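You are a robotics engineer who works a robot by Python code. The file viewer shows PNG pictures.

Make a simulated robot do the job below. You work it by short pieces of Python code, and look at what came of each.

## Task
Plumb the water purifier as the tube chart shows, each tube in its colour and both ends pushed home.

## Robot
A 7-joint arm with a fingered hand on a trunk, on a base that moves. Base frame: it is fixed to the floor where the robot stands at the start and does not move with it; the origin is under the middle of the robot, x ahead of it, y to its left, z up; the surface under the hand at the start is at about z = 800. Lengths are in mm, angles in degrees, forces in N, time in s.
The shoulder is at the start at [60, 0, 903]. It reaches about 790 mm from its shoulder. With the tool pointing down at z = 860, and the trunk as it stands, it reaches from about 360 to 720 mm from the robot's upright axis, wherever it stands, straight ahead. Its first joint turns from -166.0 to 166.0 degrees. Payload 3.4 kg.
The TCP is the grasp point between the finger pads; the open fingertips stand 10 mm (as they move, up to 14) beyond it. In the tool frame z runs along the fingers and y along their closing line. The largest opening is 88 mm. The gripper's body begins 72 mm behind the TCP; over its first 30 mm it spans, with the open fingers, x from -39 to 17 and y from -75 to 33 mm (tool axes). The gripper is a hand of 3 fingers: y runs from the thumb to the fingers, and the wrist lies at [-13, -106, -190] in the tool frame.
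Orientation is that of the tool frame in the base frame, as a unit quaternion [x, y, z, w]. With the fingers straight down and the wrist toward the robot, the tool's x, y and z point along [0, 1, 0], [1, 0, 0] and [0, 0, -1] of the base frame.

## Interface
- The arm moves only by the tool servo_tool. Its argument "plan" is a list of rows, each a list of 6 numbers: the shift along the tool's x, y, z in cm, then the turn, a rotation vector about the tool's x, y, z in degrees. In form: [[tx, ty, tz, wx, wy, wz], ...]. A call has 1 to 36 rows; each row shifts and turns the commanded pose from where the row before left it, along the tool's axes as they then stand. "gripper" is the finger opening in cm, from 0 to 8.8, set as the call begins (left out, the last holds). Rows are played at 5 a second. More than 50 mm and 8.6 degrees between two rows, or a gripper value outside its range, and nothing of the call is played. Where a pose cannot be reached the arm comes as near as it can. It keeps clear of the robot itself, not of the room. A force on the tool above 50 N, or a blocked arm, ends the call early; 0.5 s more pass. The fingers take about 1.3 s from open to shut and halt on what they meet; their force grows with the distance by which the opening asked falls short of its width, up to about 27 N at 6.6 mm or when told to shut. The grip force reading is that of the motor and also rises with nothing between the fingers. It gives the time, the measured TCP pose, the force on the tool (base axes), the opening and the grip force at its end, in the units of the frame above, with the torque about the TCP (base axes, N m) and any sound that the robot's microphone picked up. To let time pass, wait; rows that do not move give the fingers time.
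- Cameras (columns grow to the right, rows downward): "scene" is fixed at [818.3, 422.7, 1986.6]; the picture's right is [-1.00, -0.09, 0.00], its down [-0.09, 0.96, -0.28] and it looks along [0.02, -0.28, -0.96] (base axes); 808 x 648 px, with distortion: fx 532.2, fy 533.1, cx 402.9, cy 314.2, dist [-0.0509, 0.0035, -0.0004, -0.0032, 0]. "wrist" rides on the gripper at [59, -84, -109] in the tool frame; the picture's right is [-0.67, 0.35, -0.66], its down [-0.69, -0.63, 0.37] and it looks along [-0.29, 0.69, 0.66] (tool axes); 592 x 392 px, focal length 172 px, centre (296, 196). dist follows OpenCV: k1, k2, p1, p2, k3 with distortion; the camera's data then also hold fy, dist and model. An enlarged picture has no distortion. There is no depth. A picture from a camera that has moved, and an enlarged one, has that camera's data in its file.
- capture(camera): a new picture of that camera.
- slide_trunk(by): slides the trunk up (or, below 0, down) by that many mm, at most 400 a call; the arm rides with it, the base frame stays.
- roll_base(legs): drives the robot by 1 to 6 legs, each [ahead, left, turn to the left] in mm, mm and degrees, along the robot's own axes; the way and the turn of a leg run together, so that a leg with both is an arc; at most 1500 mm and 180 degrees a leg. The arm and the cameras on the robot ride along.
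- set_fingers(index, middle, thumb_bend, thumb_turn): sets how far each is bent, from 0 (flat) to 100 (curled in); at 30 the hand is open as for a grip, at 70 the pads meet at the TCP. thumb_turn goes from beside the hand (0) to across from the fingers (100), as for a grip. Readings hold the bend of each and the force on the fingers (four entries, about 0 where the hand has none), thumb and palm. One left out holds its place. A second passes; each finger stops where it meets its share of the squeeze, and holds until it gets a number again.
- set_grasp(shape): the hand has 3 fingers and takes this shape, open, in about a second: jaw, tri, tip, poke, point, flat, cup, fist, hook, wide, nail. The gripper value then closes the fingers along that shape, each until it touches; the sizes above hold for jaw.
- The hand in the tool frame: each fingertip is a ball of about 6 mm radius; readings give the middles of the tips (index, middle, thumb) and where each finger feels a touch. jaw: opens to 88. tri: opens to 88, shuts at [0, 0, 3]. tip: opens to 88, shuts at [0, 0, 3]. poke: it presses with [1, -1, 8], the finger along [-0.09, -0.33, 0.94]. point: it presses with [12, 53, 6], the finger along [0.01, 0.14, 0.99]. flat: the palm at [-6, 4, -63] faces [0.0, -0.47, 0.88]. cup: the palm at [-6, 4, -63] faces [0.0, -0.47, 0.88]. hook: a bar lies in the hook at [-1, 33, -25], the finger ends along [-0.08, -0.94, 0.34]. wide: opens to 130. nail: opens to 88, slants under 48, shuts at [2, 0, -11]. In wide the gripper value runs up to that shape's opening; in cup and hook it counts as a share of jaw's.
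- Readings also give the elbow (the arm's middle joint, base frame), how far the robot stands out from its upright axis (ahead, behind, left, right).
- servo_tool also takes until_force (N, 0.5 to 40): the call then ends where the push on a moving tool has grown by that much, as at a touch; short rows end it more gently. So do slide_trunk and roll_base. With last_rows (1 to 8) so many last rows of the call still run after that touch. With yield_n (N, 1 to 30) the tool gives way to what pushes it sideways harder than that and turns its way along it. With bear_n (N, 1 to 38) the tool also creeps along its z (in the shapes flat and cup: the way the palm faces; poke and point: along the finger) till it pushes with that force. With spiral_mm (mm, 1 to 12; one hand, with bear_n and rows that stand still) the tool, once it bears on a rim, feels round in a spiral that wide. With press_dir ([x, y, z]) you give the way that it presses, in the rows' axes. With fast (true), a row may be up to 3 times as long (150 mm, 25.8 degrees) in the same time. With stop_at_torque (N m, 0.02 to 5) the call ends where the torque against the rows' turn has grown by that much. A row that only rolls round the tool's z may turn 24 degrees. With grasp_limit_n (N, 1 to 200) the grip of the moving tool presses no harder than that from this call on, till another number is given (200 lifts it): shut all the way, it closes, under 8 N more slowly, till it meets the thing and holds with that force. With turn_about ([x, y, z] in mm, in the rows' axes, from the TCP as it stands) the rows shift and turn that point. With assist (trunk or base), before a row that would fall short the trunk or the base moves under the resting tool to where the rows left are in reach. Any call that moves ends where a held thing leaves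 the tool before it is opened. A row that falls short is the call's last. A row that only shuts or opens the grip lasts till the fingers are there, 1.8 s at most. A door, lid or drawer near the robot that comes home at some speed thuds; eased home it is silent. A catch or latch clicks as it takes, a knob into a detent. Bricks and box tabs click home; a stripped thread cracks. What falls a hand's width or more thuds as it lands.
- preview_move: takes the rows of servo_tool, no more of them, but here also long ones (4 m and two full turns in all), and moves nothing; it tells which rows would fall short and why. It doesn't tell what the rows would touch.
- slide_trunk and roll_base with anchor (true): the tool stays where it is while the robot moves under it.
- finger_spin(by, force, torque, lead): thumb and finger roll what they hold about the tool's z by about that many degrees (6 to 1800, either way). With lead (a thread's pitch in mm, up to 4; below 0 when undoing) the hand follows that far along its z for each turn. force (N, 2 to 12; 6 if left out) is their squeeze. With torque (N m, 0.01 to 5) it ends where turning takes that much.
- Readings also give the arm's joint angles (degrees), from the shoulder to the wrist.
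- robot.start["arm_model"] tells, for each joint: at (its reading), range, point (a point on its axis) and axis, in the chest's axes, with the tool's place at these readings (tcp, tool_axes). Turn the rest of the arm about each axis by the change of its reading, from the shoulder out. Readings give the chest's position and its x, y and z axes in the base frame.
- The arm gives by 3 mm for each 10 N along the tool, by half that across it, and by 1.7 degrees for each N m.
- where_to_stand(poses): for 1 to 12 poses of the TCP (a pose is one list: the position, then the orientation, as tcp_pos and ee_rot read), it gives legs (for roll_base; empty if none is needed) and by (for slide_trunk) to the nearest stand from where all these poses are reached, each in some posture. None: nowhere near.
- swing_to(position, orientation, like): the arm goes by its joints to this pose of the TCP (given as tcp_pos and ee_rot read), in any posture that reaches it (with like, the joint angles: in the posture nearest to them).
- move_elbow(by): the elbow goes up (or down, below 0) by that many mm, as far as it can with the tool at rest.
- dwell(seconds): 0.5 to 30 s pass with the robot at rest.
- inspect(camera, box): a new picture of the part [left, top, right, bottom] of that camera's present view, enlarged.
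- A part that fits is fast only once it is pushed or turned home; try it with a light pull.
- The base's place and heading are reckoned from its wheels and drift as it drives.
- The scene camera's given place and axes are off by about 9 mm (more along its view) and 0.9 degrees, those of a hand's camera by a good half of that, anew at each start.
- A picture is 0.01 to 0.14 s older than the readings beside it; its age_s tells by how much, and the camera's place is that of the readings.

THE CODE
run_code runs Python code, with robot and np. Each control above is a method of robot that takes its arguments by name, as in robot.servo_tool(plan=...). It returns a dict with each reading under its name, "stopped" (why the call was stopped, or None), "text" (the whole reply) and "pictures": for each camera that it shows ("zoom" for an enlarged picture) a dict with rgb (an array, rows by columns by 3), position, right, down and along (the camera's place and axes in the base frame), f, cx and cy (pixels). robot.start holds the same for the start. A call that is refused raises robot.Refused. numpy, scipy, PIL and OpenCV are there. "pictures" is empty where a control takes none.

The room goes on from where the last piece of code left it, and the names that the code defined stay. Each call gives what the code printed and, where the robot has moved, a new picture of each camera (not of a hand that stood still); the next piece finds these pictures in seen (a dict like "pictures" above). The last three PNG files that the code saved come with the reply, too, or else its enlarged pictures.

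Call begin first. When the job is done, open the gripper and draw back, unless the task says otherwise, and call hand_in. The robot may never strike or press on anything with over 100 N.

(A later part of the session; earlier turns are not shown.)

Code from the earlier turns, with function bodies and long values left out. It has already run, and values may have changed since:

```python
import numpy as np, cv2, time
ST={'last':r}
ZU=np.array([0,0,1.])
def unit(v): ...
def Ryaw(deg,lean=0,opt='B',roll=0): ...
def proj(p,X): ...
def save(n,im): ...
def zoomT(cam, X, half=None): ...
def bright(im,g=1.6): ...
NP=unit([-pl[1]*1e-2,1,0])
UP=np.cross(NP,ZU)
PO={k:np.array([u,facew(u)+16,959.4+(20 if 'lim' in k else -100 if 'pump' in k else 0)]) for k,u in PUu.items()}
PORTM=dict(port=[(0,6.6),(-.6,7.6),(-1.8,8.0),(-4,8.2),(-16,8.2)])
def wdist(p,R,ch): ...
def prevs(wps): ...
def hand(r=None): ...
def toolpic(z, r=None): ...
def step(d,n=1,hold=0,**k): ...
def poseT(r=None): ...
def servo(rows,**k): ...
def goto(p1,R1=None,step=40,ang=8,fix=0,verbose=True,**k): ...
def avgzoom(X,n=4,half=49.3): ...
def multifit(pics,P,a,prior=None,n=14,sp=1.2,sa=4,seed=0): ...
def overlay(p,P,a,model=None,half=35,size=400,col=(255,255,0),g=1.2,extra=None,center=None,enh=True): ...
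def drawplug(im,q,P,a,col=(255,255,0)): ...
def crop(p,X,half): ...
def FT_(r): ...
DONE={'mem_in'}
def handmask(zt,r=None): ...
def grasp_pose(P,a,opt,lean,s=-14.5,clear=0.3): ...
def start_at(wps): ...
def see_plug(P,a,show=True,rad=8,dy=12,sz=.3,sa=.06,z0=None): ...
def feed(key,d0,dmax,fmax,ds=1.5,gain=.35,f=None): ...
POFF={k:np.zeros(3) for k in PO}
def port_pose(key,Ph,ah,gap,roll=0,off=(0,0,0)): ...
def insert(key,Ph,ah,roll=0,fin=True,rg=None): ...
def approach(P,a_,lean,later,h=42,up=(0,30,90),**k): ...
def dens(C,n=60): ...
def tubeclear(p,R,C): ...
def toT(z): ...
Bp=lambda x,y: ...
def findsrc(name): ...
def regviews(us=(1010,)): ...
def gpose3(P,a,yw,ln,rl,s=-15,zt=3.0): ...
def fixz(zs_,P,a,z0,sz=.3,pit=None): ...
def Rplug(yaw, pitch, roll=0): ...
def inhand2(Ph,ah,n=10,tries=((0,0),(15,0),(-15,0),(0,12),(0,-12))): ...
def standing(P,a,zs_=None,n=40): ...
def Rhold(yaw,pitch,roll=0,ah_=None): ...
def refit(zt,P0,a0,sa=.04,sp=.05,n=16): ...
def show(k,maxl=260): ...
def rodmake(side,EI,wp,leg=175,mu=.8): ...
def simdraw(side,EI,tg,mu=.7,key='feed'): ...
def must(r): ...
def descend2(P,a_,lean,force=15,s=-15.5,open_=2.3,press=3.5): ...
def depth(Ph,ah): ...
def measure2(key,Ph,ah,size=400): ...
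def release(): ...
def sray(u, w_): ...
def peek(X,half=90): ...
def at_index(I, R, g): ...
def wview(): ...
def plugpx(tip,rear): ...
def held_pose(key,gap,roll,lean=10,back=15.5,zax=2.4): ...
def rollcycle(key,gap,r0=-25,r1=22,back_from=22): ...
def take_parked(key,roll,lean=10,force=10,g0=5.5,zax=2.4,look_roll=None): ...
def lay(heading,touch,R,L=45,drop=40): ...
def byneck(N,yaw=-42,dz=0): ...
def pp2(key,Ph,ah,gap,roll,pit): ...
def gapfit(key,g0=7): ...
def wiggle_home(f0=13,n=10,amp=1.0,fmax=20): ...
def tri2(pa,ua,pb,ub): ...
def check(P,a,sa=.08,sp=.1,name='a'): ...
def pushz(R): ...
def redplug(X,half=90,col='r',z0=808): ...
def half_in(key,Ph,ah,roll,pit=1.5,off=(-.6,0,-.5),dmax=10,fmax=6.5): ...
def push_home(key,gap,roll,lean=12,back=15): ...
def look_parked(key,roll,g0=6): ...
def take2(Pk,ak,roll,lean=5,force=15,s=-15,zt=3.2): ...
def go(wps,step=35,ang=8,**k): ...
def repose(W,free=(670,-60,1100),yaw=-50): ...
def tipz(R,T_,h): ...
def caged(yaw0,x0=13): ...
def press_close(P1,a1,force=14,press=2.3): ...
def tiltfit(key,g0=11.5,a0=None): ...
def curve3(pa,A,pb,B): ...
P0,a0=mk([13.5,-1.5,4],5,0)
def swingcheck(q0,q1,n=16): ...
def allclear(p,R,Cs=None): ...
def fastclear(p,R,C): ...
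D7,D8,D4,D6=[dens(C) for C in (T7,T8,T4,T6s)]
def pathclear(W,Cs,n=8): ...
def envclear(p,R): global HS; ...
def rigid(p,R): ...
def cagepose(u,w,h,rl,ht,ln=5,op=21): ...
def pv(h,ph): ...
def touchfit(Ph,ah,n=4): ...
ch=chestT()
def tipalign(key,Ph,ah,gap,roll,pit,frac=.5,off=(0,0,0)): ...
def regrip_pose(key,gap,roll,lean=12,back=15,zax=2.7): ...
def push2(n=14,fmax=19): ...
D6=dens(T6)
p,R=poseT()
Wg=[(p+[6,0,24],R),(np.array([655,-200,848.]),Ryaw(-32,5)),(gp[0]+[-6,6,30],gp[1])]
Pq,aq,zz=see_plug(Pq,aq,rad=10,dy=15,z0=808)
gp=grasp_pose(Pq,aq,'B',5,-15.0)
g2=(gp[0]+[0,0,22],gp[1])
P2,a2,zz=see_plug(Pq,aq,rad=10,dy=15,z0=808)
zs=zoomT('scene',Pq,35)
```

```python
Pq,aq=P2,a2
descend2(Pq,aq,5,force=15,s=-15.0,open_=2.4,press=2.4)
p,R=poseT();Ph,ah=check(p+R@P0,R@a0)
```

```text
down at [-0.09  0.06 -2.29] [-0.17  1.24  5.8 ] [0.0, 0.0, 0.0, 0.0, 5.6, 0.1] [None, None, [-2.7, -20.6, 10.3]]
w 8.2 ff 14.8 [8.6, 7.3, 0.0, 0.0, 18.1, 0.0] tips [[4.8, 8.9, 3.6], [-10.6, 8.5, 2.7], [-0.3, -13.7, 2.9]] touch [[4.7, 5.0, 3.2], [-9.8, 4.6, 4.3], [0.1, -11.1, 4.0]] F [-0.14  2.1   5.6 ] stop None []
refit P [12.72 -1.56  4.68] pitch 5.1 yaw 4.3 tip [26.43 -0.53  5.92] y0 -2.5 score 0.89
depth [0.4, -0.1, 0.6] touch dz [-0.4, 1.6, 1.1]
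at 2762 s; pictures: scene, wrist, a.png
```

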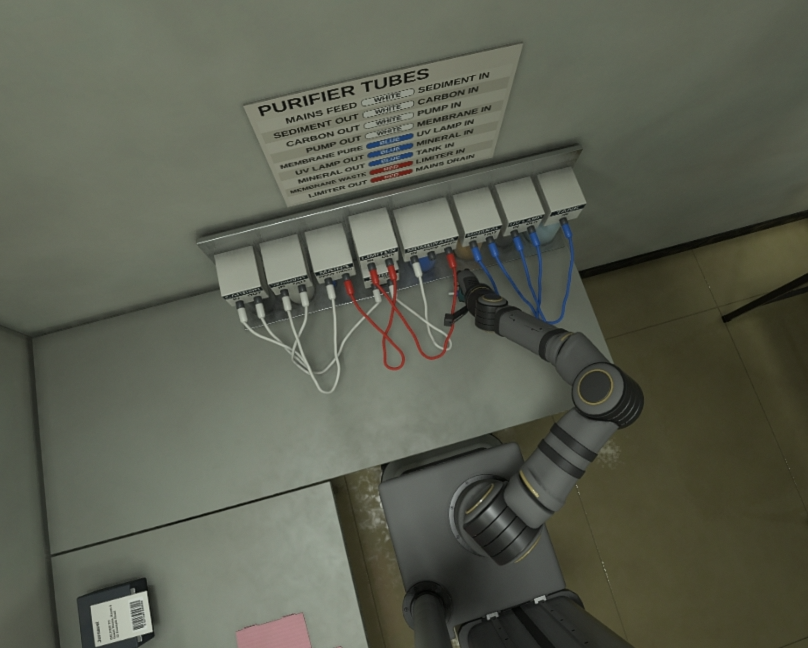

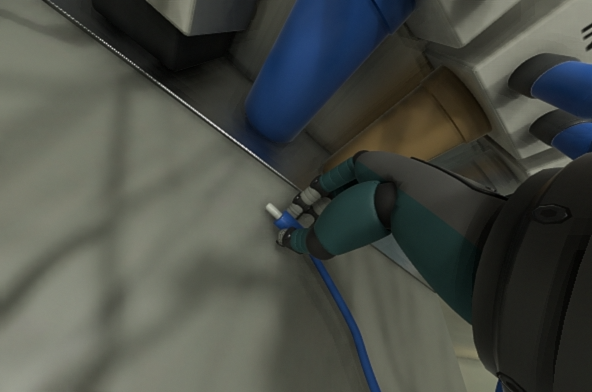

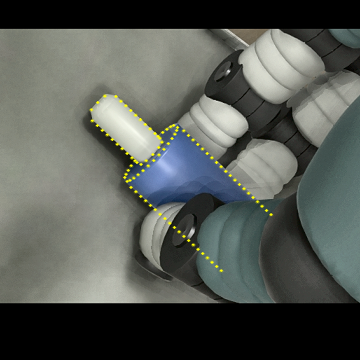

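```python
key='pure';roll=2
p,R=poseT()
We=[(p+[0,2,8],R),(np.array([676,-225,838.]),Ryaw(-12,5)),(np.array([670,-185,875.]),Ryaw(-22,5)),(np.array([668,-165,935.]),Ryaw(-42,5)),(np.array([700,-165,975.]),Ryaw(-70,5))]
We3=[(np.array([738,-215,982.]),Ryaw(-88,5)),port_pose(key,Ph,ah,12,roll)]
for a1,b1 in zip([(p,R)]+We+We3,We+We3):print(b1[0].round(),pathclear([a1,b1],(D6,D8,D4),6),rigid(*b1)[:1],round(wdist(*b1,ch)))
print(prevs(We+We3))
go(We[:1],step=4);go(We[1:],step=12,ang=5);hand()
p,R=poseT();Ph,ah=check(p+R@Ph,R@ah)
```

```text
[ 681. -259.  817.] [(14.6, 25), (2.2, 14), (23.7, 17)] [(33.3, 'min_in', 25)] 396
[ 676. -225.  838.] [(2.9, 10), (4.7, 14), (30.2, 17)] [(36.0, 'min_in', 9)] 365
[ 670. -185.  875.] [(2.5, 10), (19.7, 11), (52.2, 17)] [(53.3, 'min_in', 4)] 318
[ 668. -165.  935.] [(17.6, 3), (30.4, 24), (66.4, 7)] [(69.6, 'min_in', 2)] 297
[ 700. -165.  975.] [(51.7, 1), (41.6, 6), (85.3, 6)] [(87.0, 'waste', 0)] 325
[ 738. -215.  982.] [(82.0, 0), (36.1, 0), (47.2, 6)] [(47.1, 'waste', 0)] 408
[ 740. -262.  963.] [(63.4, 2), (12.8, 0), (12.7, 6)] [(7.4, 'waste', 0)] 450
every row is in reach
w 7.9 ff 15.2 [8.3, 6.6, 0.1, 0.0, 14.9, 0.1] tips [[4.8, 8.9, 3.6], [-10.5, 9.0, 3.7], [-0.7, -13.5, 3.4]] touch [[4.7, 5.4, 2.9], [-10.2, 4.9, 3.1], [-1.1, -8.4, 3.4]] F [ 0.61 -0.35 -0.7 ] stop None []
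refit P [12.41 -1.59  4.26] pitch 1.7 yaw 1.3 tip [26.2  -1.27  4.67] y0 -2.3 score 0.84
depth [0.4, -0.1, 0.5] touch dz [-0.7, -0.6, 0.0]
at 2768 s; pictures: scene, wrist, a.png
```

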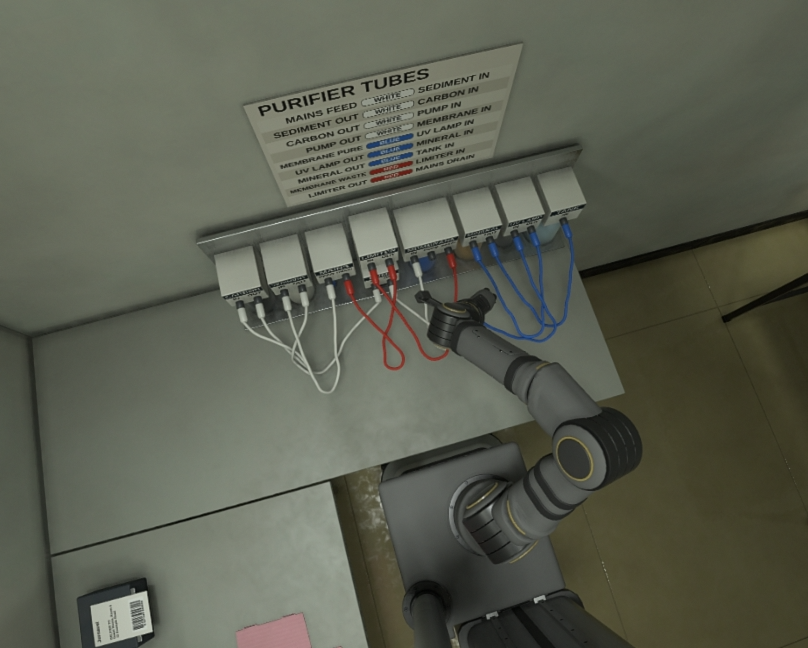

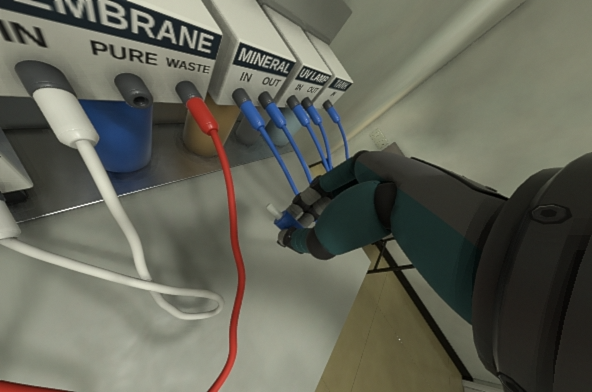

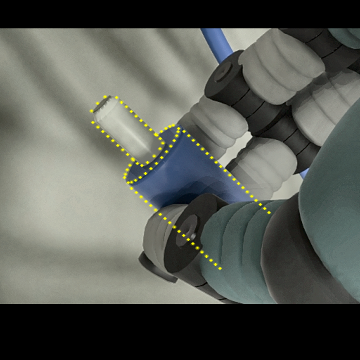

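```python
go([We3[0],port_pose(key,Ph,ah,12,roll)],step=10,ang=4);hand()
Ph,ah,im=measure2(key,Ph,ah);save('a',im)
```

```text
w 8.2 ff 14.9 [8.0, 6.4, 0.1, 0.0, 14.5, 0.0] tips [[5.0, 8.2, 2.9], [-9.3, 8.8, 3.5], [-0.2, -13.2, 3.2]] touch [[4.9, 4.6, 2.9], [-9.8, 5.3, 3.1], [-0.3, -10.4, 3.4]] F [-0.61  0.35  0.  ] stop None []
refit P [12.68 -1.57  4.52] pitch 1.8 yaw 1.2 tip [26.47 -1.27  4.95] y0 -2.4 score 0.83
port [ 0.56 -1.07 -0.56] (24, 28) | tip-port u -2.0 gap 13.8 z 1.1 axis [-0.01 -1.    0.  ] depth [1.4, 0.3, 0.9]
at 2771 s; pictures: scene, wrist, a.png
```

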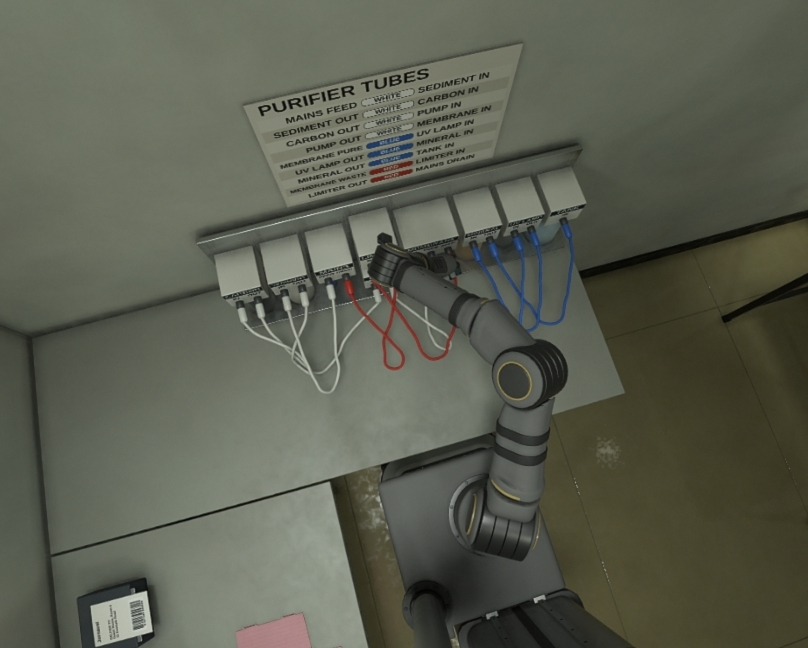

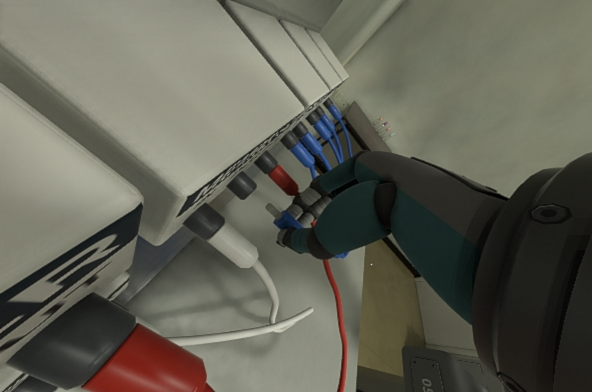

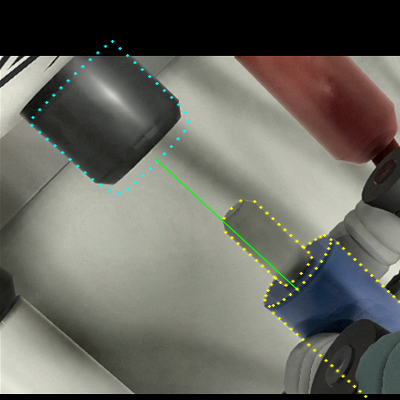

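```python
tipalign(key,Ph,ah,6,roll,2,1.0);hand()
Ph,ah,im=measure2(key,Ph,ah);save('a',im);t=touchfit(Ph,ah,3)
```

```text
w 8.2 ff 14.7 [7.9, 6.6, 0.0, 0.0, 14.4, 0.0] tips [[5.0, 8.2, 2.9], [-9.3, 8.8, 3.5], [-0.2, -13.2, 3.2]] touch [[4.2, 5.1, 2.4], [-9.3, 5.0, 2.7], [-0.3, -9.5, 3.1]] F [-0.39  0.37 -0.3 ] stop None []
refit P [12.77 -1.77  4.39] pitch 2.1 yaw 1.1 tip [26.56 -1.5   4.9 ] y0 -2.4 score 0.86
port [-0.2  -2.21 -0.14] (44, 50) | tip-port u 1.0 gap 7.2 z -0.2 axis [-0.02 -1.    0.03] depth [1.2, 0.1, 0.7]
touch [[5.2, 4.9, 3.2], [-9.0, 5.2, 3.0], [0.0, -10.0, 3.2]]
axis at touches [[5.2, -1.9, 4.1], [-9.0, -2.2, 3.6], [0.0, -2.0, 3.9]]
at 2773 s; pictures: scene, wrist, a.png
```

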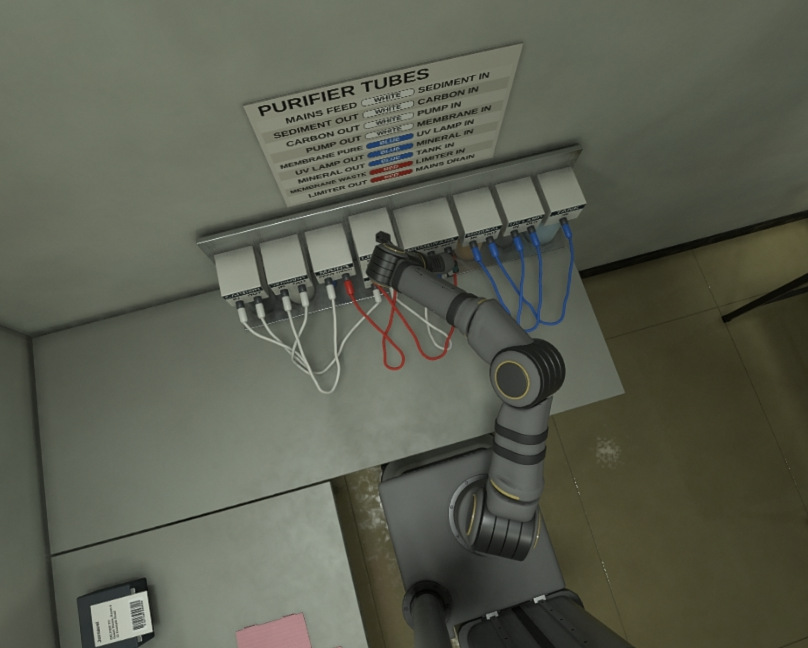

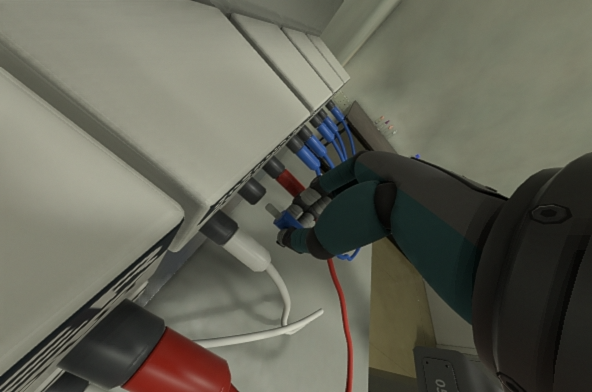

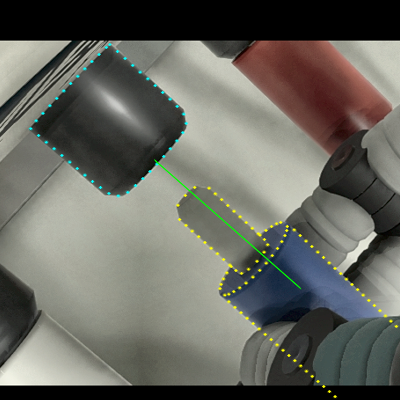

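```python
tipalign(key,Ph,ah,3,roll,2,1.0,off=(-.4,0,-.4));hand()
Ph,ah,im=measure2(key,Ph,ah);save('a',im);print(rigid(*poseT()))
```

```text
w 8.2 ff 15.1 [7.9, 6.6, 0.0, 0.0, 14.5, 0.0] tips [[5.0, 8.2, 2.9], [-9.3, 8.8, 3.5], [-0.2, -13.2, 3.2]] touch [[5.4, 4.9, 3.0], [-9.2, 4.9, 3.0], [0.6, -9.6, 2.6]] F [-0.11  0.26 -0.1 ] stop None []
refit P [12.6  -1.45  4.83] pitch 2.3 yaw 1.2 tip [26.39 -1.17  5.39] y0 -2.4 score 0.86
port [-0.87 -0.21  0.67] (27, 36) | tip-port u -0.0 gap 1.0 z -1.8 axis [-0.02 -1.    0.03] depth [1.6, 0.5, 1.1]
[(5.9, 'mem_in', 6), (6.4, 'waste', 0)]
at 2775 s; pictures: scene, wrist, a.png
```

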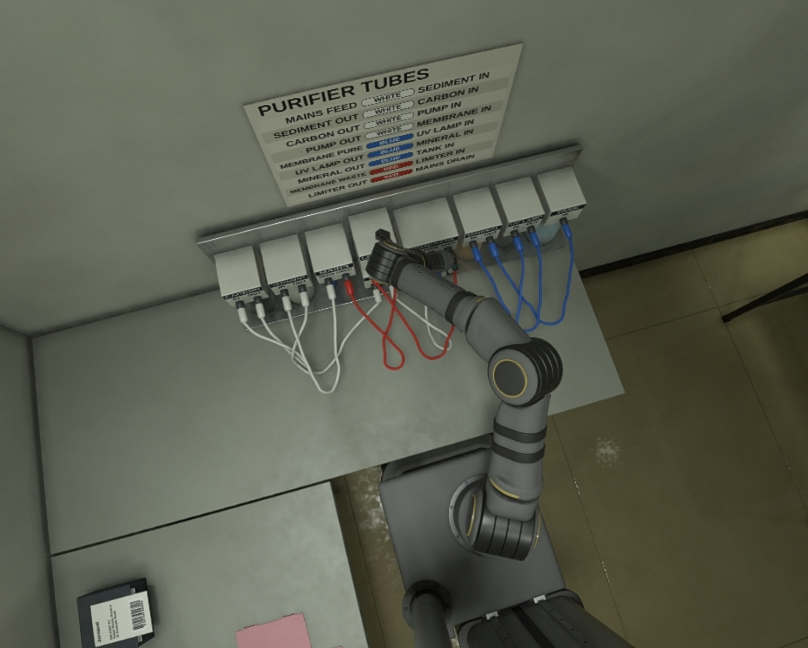

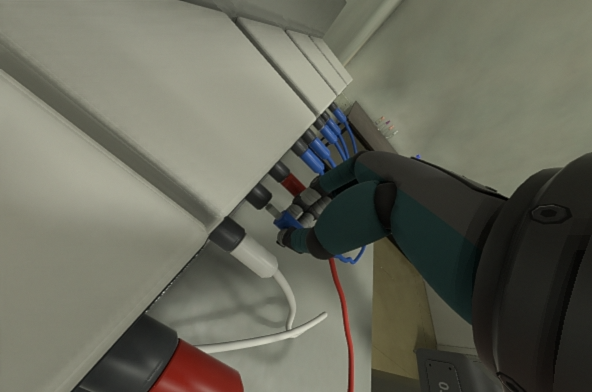

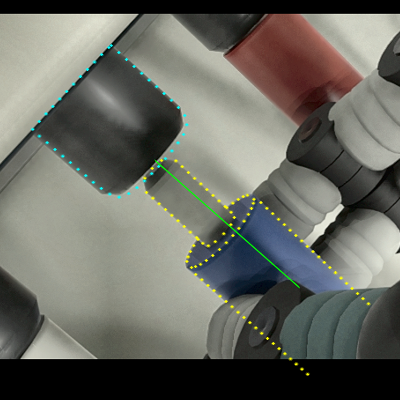

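```python
step(UP*-.5+ZU*1.3+NP*.8,1,2)
Ph,ah,im=measure2(key,Ph,ah);save('a',im)
```

```text
refit P [12.82 -1.75  4.43] pitch 2.1 yaw 1.6 tip [26.6  -1.37  4.94] y0 -2.5 score 0.85
port [-0.57 -1.85  0.13] (32, 45) | tip-port u -0.5 gap 3.3 z 0.3 axis [-0.03 -1.    0.03] depth [1.2, 0.6, 0.8]
at 2776 s; pictures: scene, wrist, a.png
```

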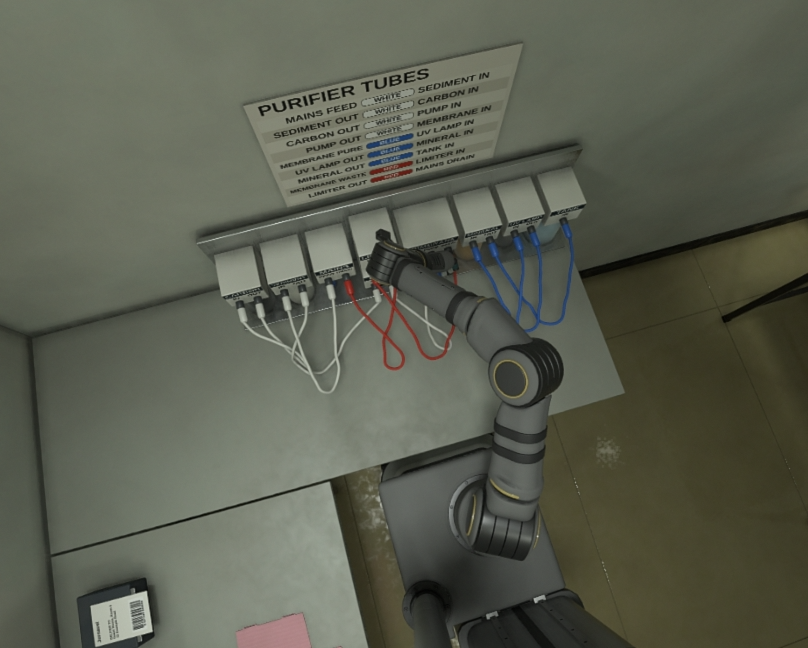

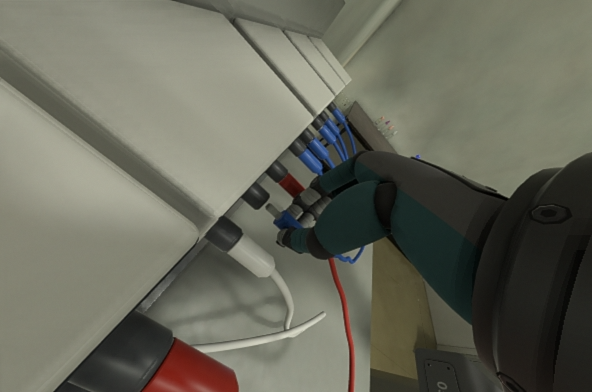

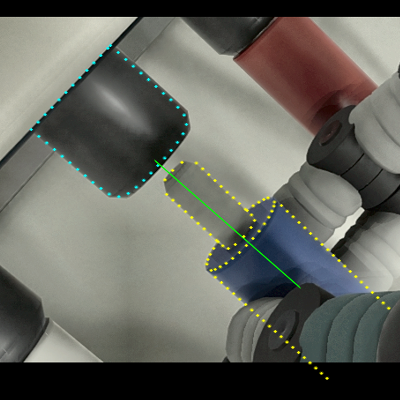

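```python
step(-ZU*.6-NP*1.0,1,1)
d,snap,f=feed(key,-2,12,7,ds=2.0);hand()
save('a',peek(PO[key]+NP*10,40))
```

```text
0.0:-0(-0,-1) 2.0:0(0,-0) 4.0:2(0,-0) 6.0:3(0,-0) 8.0:4(0,-1) 10.0:7(-1,-0) lat [-0.01 -0.02]
w 7.5 ff 14.1 [8.3, 6.3, 0.1, 0.0, 14.3, 0.0] tips [[5.2, 7.8, 3.6], [-10.0, 9.5, 3.5], [-1.7, -14.0, 2.4]] touch [[4.5, 5.9, 2.7], [-9.3, 4.7, 2.9], [-1.0, -10.5, 2.7]] F [-0.84  8.19 -0.2 ] stop None []
at 2783 s; pictures: scene, wrist, a.png
```

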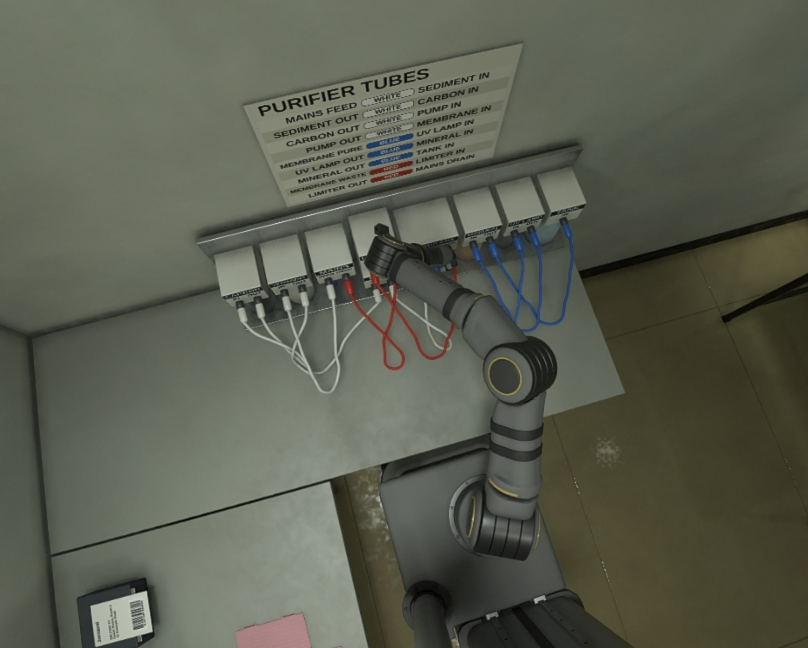

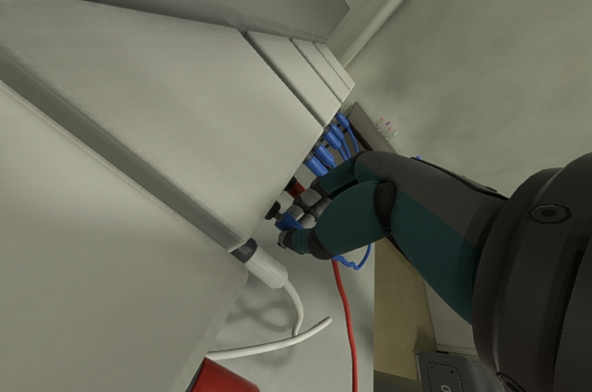

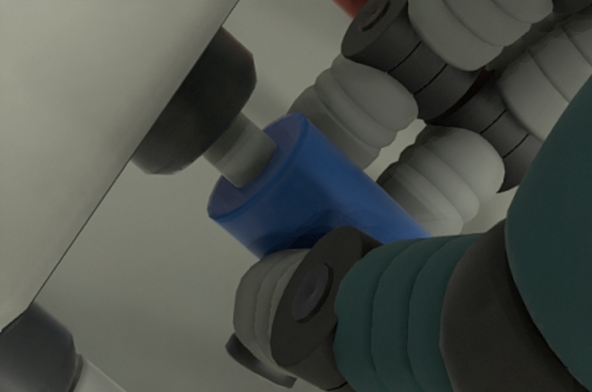

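```python
f=FT_(ST['last']);must(step(NP*max(0,f[1]*.3-.3),1,2));print(FT_(ST['last']))
p,R=poseT();S_=p+R@(Ph+np.array([0,-.3,-.5]));e=S_-(PO[key]+POFF[key]);print('plug rel port',e@UP,e@NP,e[2])
r=step(NP*1.0,1,2,gripper=1.9);r=servo([[0]*6]*2);hand()
g,Pd,ad=regrip_pose(key,6.0,roll)
g=(g[0]+(UP*(e@UP)+ZU*e[2])*.6,g[1])
must(goto(*g,step=2,ang=2,until_force=4,verbose=False));must(goto(*g,step=2,ang=2,verbose=True));hand()
p,R=poseT();z=avgzoom(PO[key]+NP*10,2)[0];X=PO[key]+POFF[key]
save('a',overlay(z,X,NP,PORTM,half=30,size=500,col=(0,255,255),center=PO[key]+NP*12,extra=lambda im,q:drawplug(im,q,p+R@Pd,R@ad))[0])
g_,im,z=gapfit(key,6);print(Pd,ad)
```

```text
[0.13 2.88 0.76]
plug rel port -0.18966125671418496 6.271986115734002 -0.7009841076065868
w 16.6 ff 0.1 [0.1, 2.6, 0.0, 0.0, 0.0, 0.0] tips [[4.5, 12.4, 3.6], [-10.1, 14.2, 3.4], [-1.3, -19.1, 2.7]] touch [None, [-8.1, 30.6, -1.7], None] F [3.28 2.57 1.4 ] stop None []
goto [ 741.59 -281.55  961.8 ] err [ 0.15 -0.2   0.04] 0.3 deg stop None F [ 0.95 -0.05 -0.1 ] q [31.5, 50.8, 55.9, 89.5, 97.1, -82.9, -39.6] elb [ 705.   19. 1250.]
w 17.3 ff 0.0 [0.0, 0.3, 0.0, 0.0, 0.0, 0.1] tips [[5.9, 14.4, 3.3], [-9.8, 14.0, 3.7], [-0.4, -18.5, 2.6]] touch None F [ 0.95 -0.05 -0.1 ] stop None []
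u -0.2 gap 6.6 z 0.0 [ 0.02 -1.    0.04] 0.67 in hand [13.83  0.14  5.17] [ 0.98 -0.04  0.17]
[14.67 -0.3   5.82] [0.98 0.   0.21]
at 2788 s; pictures: scene, wrist, a.png
```

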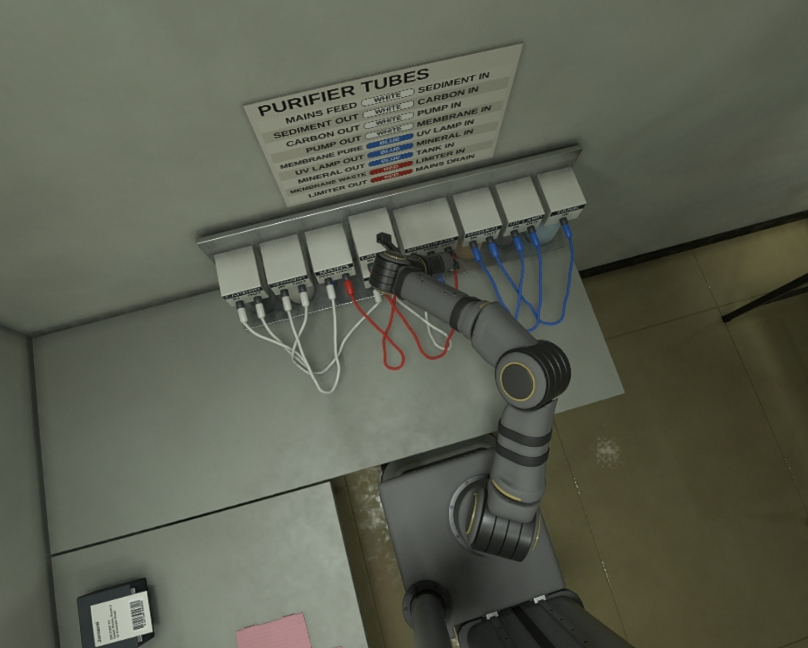

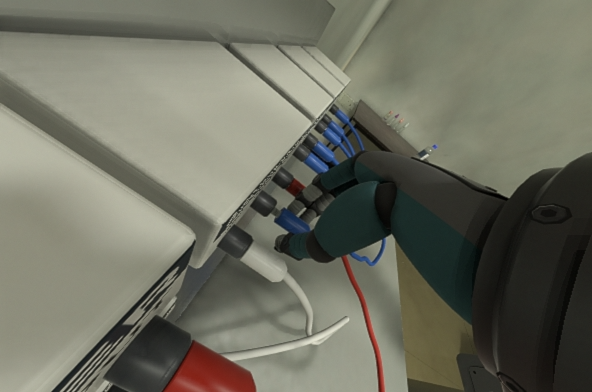

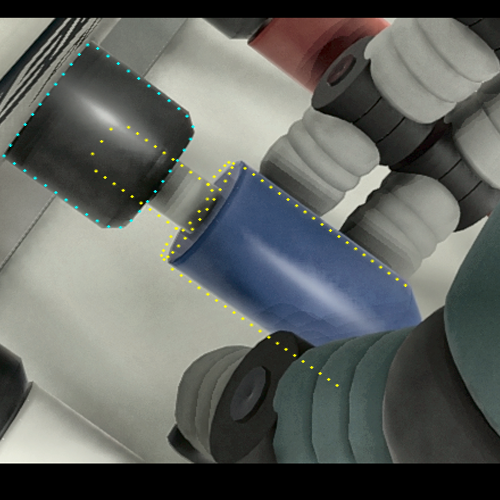

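```python
step(NP*.8+ZU*.2+UP*.3,1,1)
r=servo([[0]*6]*3,gripper=0,grasp_limit_n=25);hand();f=FT_(r)
if np.hypot(f[0],f[2])>1.2:r=step(UP*f[0]*.3+ZU*f[2]*.3,1,2);print(FT_(r))
sn=push2();print(sn);hand()
save('b',peek(PO[key]+NP*10,45))
```

```text
w 11.0 ff 25.5 [14.4, 8.1, 0.1, 0.1, 22.8, 0.0] tips [[5.7, 11.2, 3.5], [-7.7, 11.8, 3.9], [0.3, -10.2, 2.8]] touch [[4.6, 8.8, 2.1], [-8.0, 9.1, 1.5], [0.3, -6.9, 2.1]] F [-0.15 -0.37 -0.7 ] stop None []
0 [ 0.   5.4 -0.2] [] 10.3 [np.float64(-0.1), np.float64(-2.1), np.float64(-0.5)] [ 5.7 -7.7 -0.6]
1 [-0.4  6.7  0. ] [] 10.4 [np.float64(-0.7), np.float64(-0.9), np.float64(-0.2)] [ 5.7 -9.2 -0.6]
2 [-0.5 11.4 -0.4] [] 10.2 [np.float64(-0.5), np.float64(-0.9), np.float64(0.5)] [ 4.1 -9.2 -1.7]
3 [-0.6 12.9  0.6] [] 10.2 [np.float64(-0.5), np.float64(-0.8), np.float64(1.2)] [ 4.1 -9.2 -1.7]
4 [-0.7 13.8 -0.1] [] 10.2 [np.float64(-0.3), np.float64(-1.0), np.float64(0.2)] [ 4.1 -8.7 -0.9]
5 [ 0.5 16.2 -0.1] [] 10.2 [np.float64(-0.4), np.float64(-1.1), np.float64(-0.5)] [ 4.1 -8.7 -0.9]
6 [ 1.2 11.6  0.2] ['heard: snap'] 10.1 [np.float64(-0.6), np.float64(-1.0), np.float64(-1.0)] [ 3.9 -8.7 -0.9]
True
w 10.1 ff 25.0 [13.5, 8.1, 0.0, 0.0, 24.0, 0.0] tips [[3.9, 10.4, 2.9], [-8.7, 11.5, 2.9], [-0.9, -9.6, 2.5]] touch [[4.1, 6.6, 2.9], [-9.6, 8.6, 1.9], [-1.3, -6.8, 1.6]] F [ 2.01 11.04  1.  ] stop None []
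at 2795 s; pictures: scene, wrist, b.png
```

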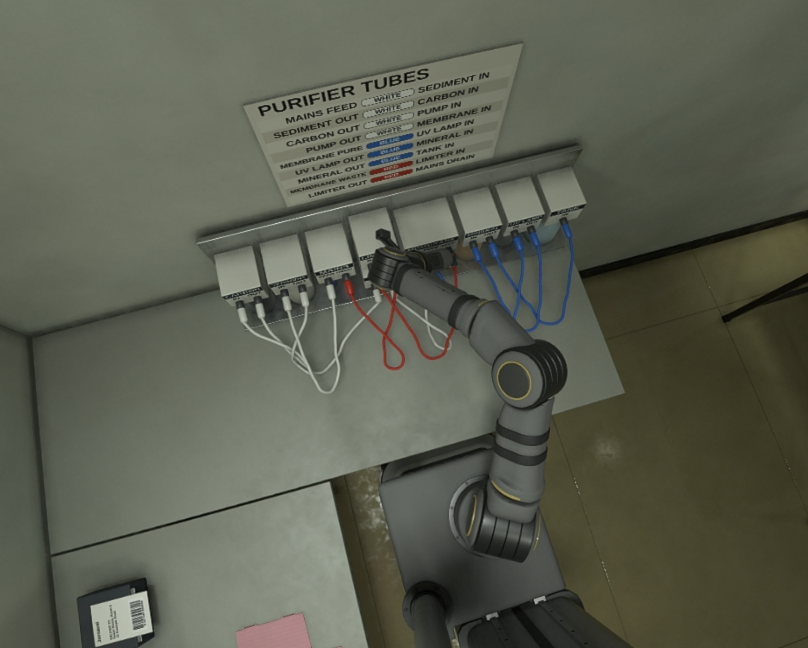

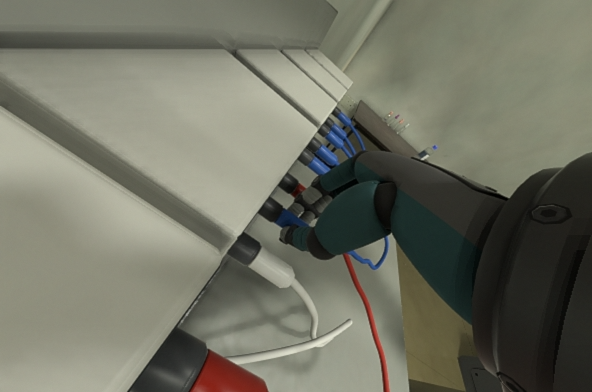

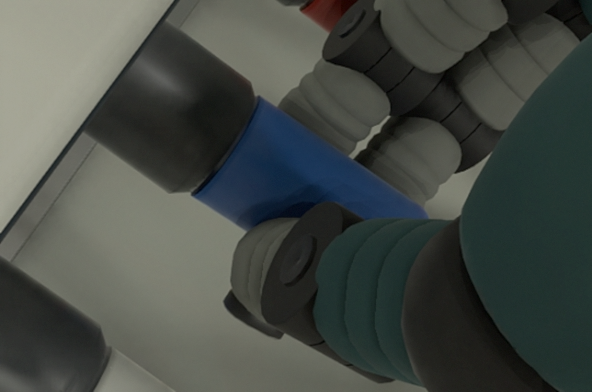

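```python
log=[]
r=step(-NP*1.0,1,3,until_force=8);f=FT_(r);log.append(f[1].round(1))
r=step(NP*max(0,f[1])*.42,2,3);f=FT_(r);log.append(f[1].round(1))
for i in range(7):
    r=step(NP*1.2,1,3);f=FT_(r);log.append(f[1].round(1))
    if f[1]<-4:break
ok=f[1]<-4
for i in range(8):
    r=step(-NP*1.5,1,2);f=FT_(r);log.append(f[1].round(1))
    if f[1]>7:break
r=step(NP*f[1]*.33,1,2);log.append(FT_(r)[1].round(1));print([float(x) for x in log],ok)
if ok:DONE.add(key)
servo([[0]*6]*3,gripper=1.8);hand()
p,R=poseT();up=unit(-R[:,2]+NP*.2)
must(goto(p+up*30,R,step=5,verbose=False,until_force=6));print(poseT()[0]-p);must(goto(p+up*32+NP*70+[0,0,35],R,step=20,verbose=False))
save('b',peek(PO[key]+NP*10,70));print(len(DONE))
```

```text
[13.2, 3.5, 0.0, -0.8, -4.1, -2.2, -0.1, 2.9, 5.5, 7.7, 4.2] True
w 18.4 ff 0.1 [0.3, 2.1, 0.1, 0.0, 0.1, 0.0] tips [[2.1, 12.9, 3.4], [-11.3, 14.2, 2.6], [-1.8, -14.6, 2.0]] touch [None, [-12.0, 31.9, -2.2], None] F [ 2.32 -0.38  0.5 ] stop None []
[ 0.76 11.54 27.49]
18
at 2810 s; pictures: scene, wrist, b.png
```

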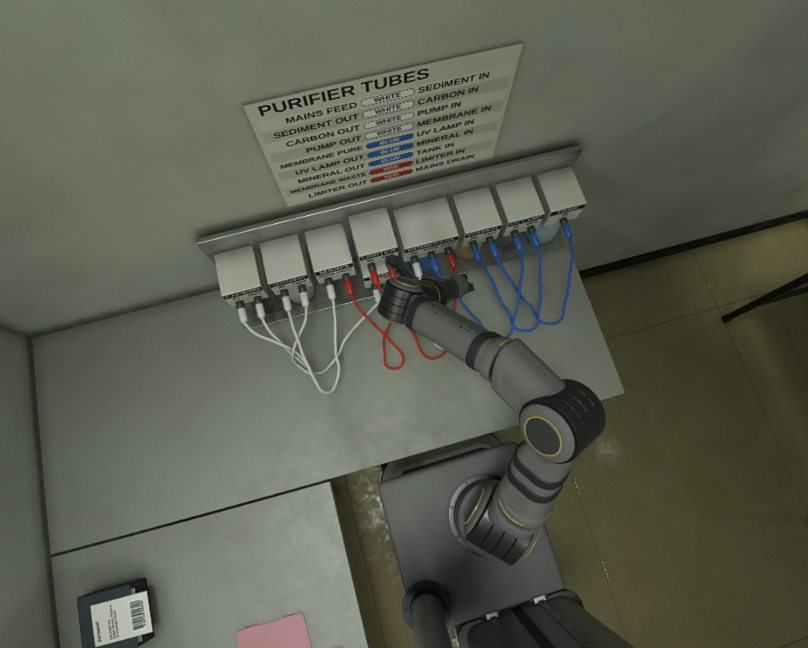

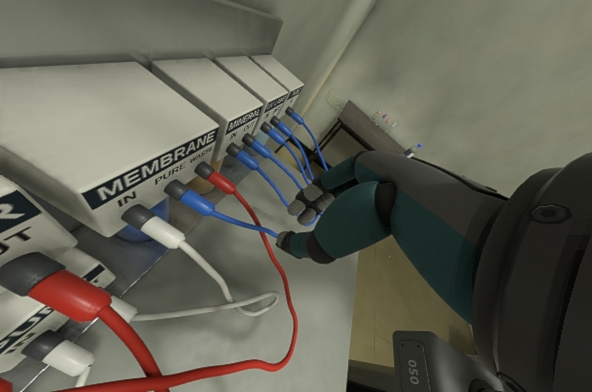

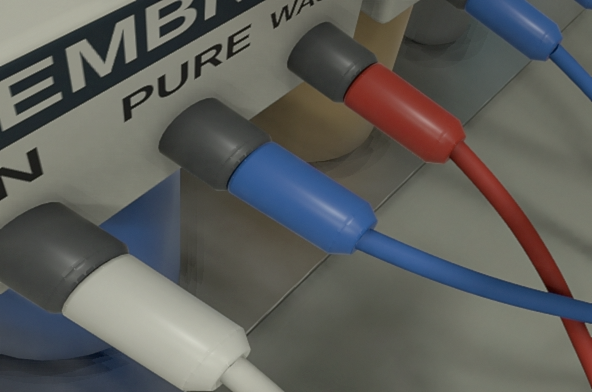

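```python
print({k:v.round().tolist() for k,v in PO.items()})
Rv=Ryaw(-91,5);tiles={}
def shot(k):
    z=zoomT('wrist',PO[k]+NP*3,49.3);uv,d=proj(z,PO[k]+NP*3);hp=22*z['f']/d;kk=200/(2*hp)
    M=np.array([[kk,0,-(uv[0]-hp)*kk],[0,kk,-(uv[1]-hp)*kk]]);im=bright(cv2.warpAffine(z['rgb'],M,(200,200),flags=cv2.INTER_CUBIC),1.4).copy()
    cv2.putText(im,k,(3,195),0,.5,(255,255,0));tiles[k]=im
for u_,ks in ((450,['tank']),(520,['uv_out','uv_in']),(610,['min_out','min_in']),(715,['waste','pure','mem_in'])):
    g=(np.array([u_,-240,1030.]),Rv);print(u_,rigid(*g)[:1],round(wdist(*g,ch)))
    go([(np.r_[poseT()[0][0],-205,1040],Rv),(np.array([u_,-205,1040.]),Rv),g])
    for k in ks:shot(k)
ks=list(tiles);save('a',np.vstack([np.hstack([tiles[k] for k in ks[:4]]),np.hstack([tiles[k] for k in ks[4:8]])]))
```

```text
{'carbon_in': [1157.0, -308.0, 959.0], 'carbon_out': [1119.0, -307.0, 959.0], 'sed_in': [1063.0, -306.0, 959.0], 'sed_out': [1025.0, -305.0, 959.0], 'feed': [968.0, -305.0, 959.0], 'drain': [930.0, -304.0, 959.0], 'lim_in': [873.0, -303.0, 979.0], 'lim_out': [835.0, -303.0, 979.0], 'pump_in': [873.0, -303.0, 859.0], 'pump_out': [835.0, -303.0, 859.0], 'mem_in': [780.0, -302.0, 959.0], 'pure': [742.0, -301.0, 959.0], 'waste': [704.0, -300.0, 959.0], 'min_in': [648.0, -300.0, 959.0], 'min_out': [610.0, -299.0, 959.0], 'uv_in': [553.0, -298.0, 959.0], 'uv_out': [515.0, -298.0, 959.0], 'tank': [439.0, -296.0, 959.0]}
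450 [(63.2, 'block394', 0)] 507
520 [(64.3, 'block495', 0)] 478
610 [(65.6, 'block590', 0)] 453
715 [(67.0, 'waste', 0)] 447
at 2819 s; pictures: scene, wrist, a.png
```

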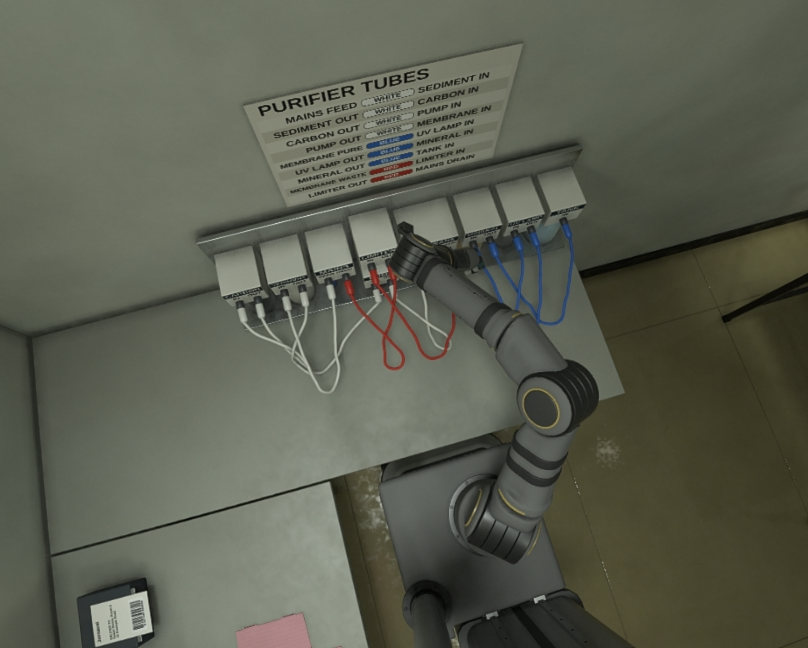

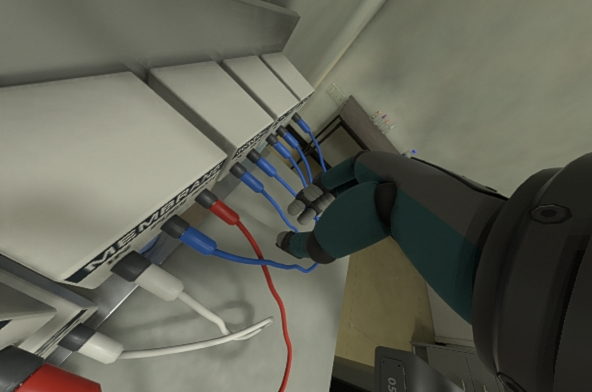

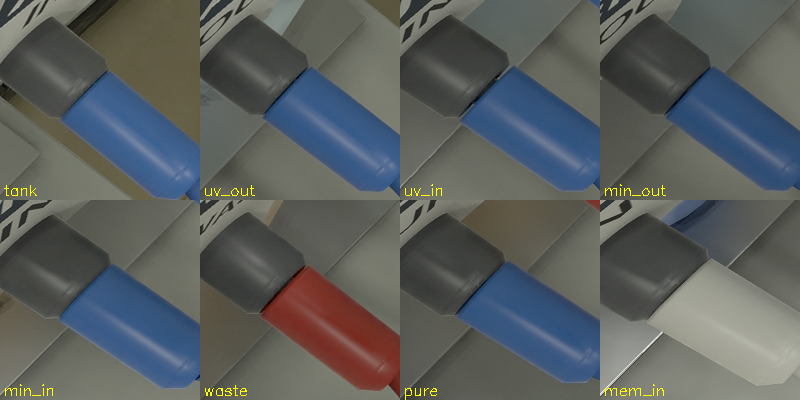

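```python
tiles={}
for u_,zt_,ks in ((830,1050,['lim_out','lim_in']),(925,1040,['drain','feed']),(1000,1030,['sed_out','sed_in'])):
    g=(np.array([u_,-240,zt_]),Rv);print(u_,rigid(*g)[:1],round(wdist(*g,ch)))
    go([(np.r_[poseT()[0][0],-210,1055],Rv),(np.array([u_,-210,1055.]),Rv),g])
    for k in ks:shot(k)
Rl=Ryaw(-91,5,'B',14);g=(np.array([1075,-235,1025.]),Rl);print(rigid(*g),wdist(*g,ch),prevs([g]))
if prevs([g]).startswith('every'):
    go([g])
    for k in ('carbon_out','carbon_in'):shot(k)
ks=list(tiles);T_=[tiles[k] for k in ks]+[np.zeros((200,200,3),'u1')]*(8-len(ks));save('a',np.vstack([np.hstack(T_[:4]),np.hstack(T_[4:8])]))
```

```text
830 [(69.0, 'block815', 0)] 473
925 [(66.4, 'lim_in', 0)] 506
1000 [(69.5, 'feed', 0)] 543
[(62.7, 'sed_in', 0), (69.4, 'sed_in', 1)] 556.8494675604478 every row is in reach
at 2826 s; pictures: scene, wrist, a.png
```

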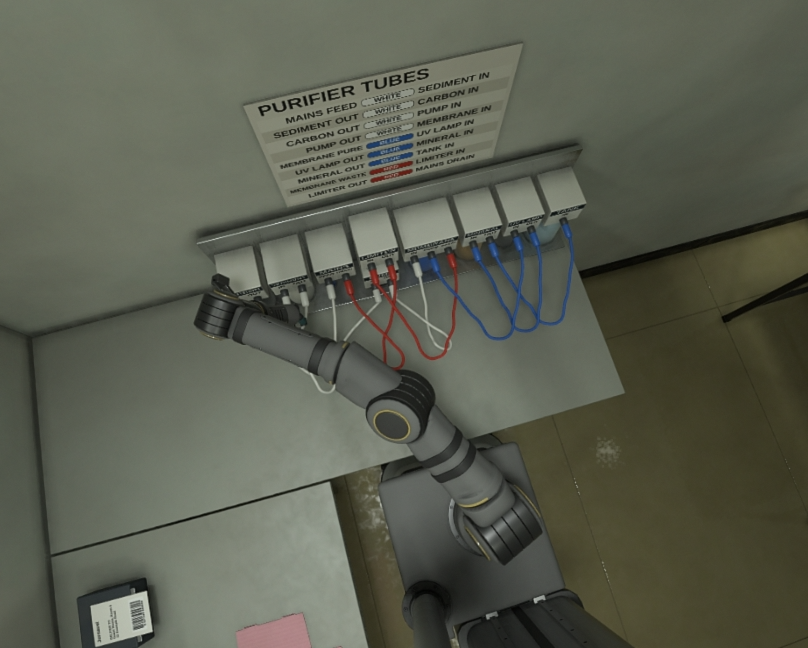

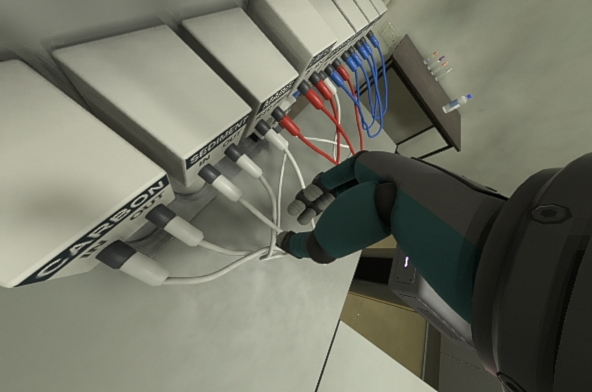

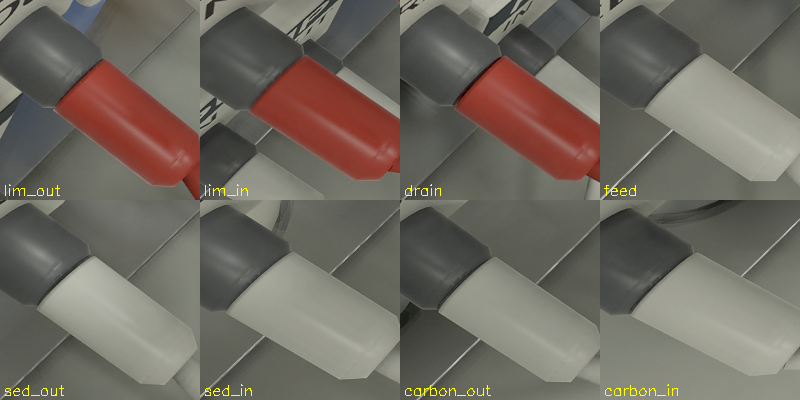

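```python
tiles={}
go([(np.array([1000,-210,1050.]),Rv),(np.array([870,-215,1050.]),Rv),(np.array([870,-238,1045.]),Rv)])
for k in ('pump_in','pump_out'):shot(k)
def repress(key,roll,gap=.6):
    g,Pd,ad=regrip_pose(key,gap,roll,lean=12,back=15.5);up=unit(-g[1][:,2]+NP*.2)
    p,R=poseT();hi=(g[0]+up*34+NP*40+[0,0,35],g[1])
    go([(np.r_[p[0],-205,1055],R),hi,(g[0]+up*30,g[1])],gripper=1.95);goto(g[0]+up*22,g[1],fix=1,verbose=False)
    p,R=poseT();z=avgzoom(PO[key]+NP*10,2)[0];X=PO[key]+POFF[key];z['mask']=handmask(toolpic(dict(z)))['mask']
    d=unit(X-z['position']);pr=lambda P_,a_:np.r_[(a_+NP)/.03,(P_-X-NP*gap)@d/.1,(P_-X-NP*gap)/2.5]
    o=multifit([crop(z,X+NP*14,60)],X+NP*gap,-NP,pr,n=8,sp=1.2,sa=1);e=o[0]-X-NP*gap;print(key,'plug offset',(e@UP).round(1),(e@NP).round(1),e[2].round(1),'score %.2f'%o[2],rigid(*g))
    ov=overlay(z,o[0],o[1],size=260)[0]
    if o[2]<.5 or np.linalg.norm(e)>3:return None,ov
    return (g[0]+e,g[1]),ov
def repress2(key,g):
    up=unit(-g[1][:,2]+NP*.2)
    must(goto(g[0]+up*10,g[1],step=4,until_force=4,verbose=False));must(goto(*g,step=2.5,until_force=4,verbose=False));must(goto(*g,verbose=False))
    r=servo([[0]*6]*3,gripper=0,grasp_limit_n=20);hand();log=[]
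    t=r.get('touch') or [None]*3
    if all(x is not None for x in t) and r['gripper_width']>5:
        for i in range(8):
            r=step(-NP*1.3,1,2);f=FT_(r);log.append(f.round(1).tolist())
            if f[1]>8.5:break
        r=step(NP*max(0,f[1]-3)*.35,1,2);log.append(FT_(r).round(1).tolist())
    print(log)
    servo([[0]*6]*3,gripper=1.85);p,R=poseT()
    must(goto(p+up*30,R,step=6,verbose=False,until_force=6));must(goto(p+up*34+NP*22+[0,0,35],R,step=20,verbose=False));shot(key)
g,ov=repress('drain',-6);save('a',np.hstack([tiles['pump_in'],tiles['pump_out']]));save('b',ov)
```

```text
drain plug offset -0.5 -0.9 0.1 score 0.64 [(3.2, 'drain', 1), (4.9, 'drain', 0)]
at 2831 s; pictures: scene, wrist, a.png, b.png
```

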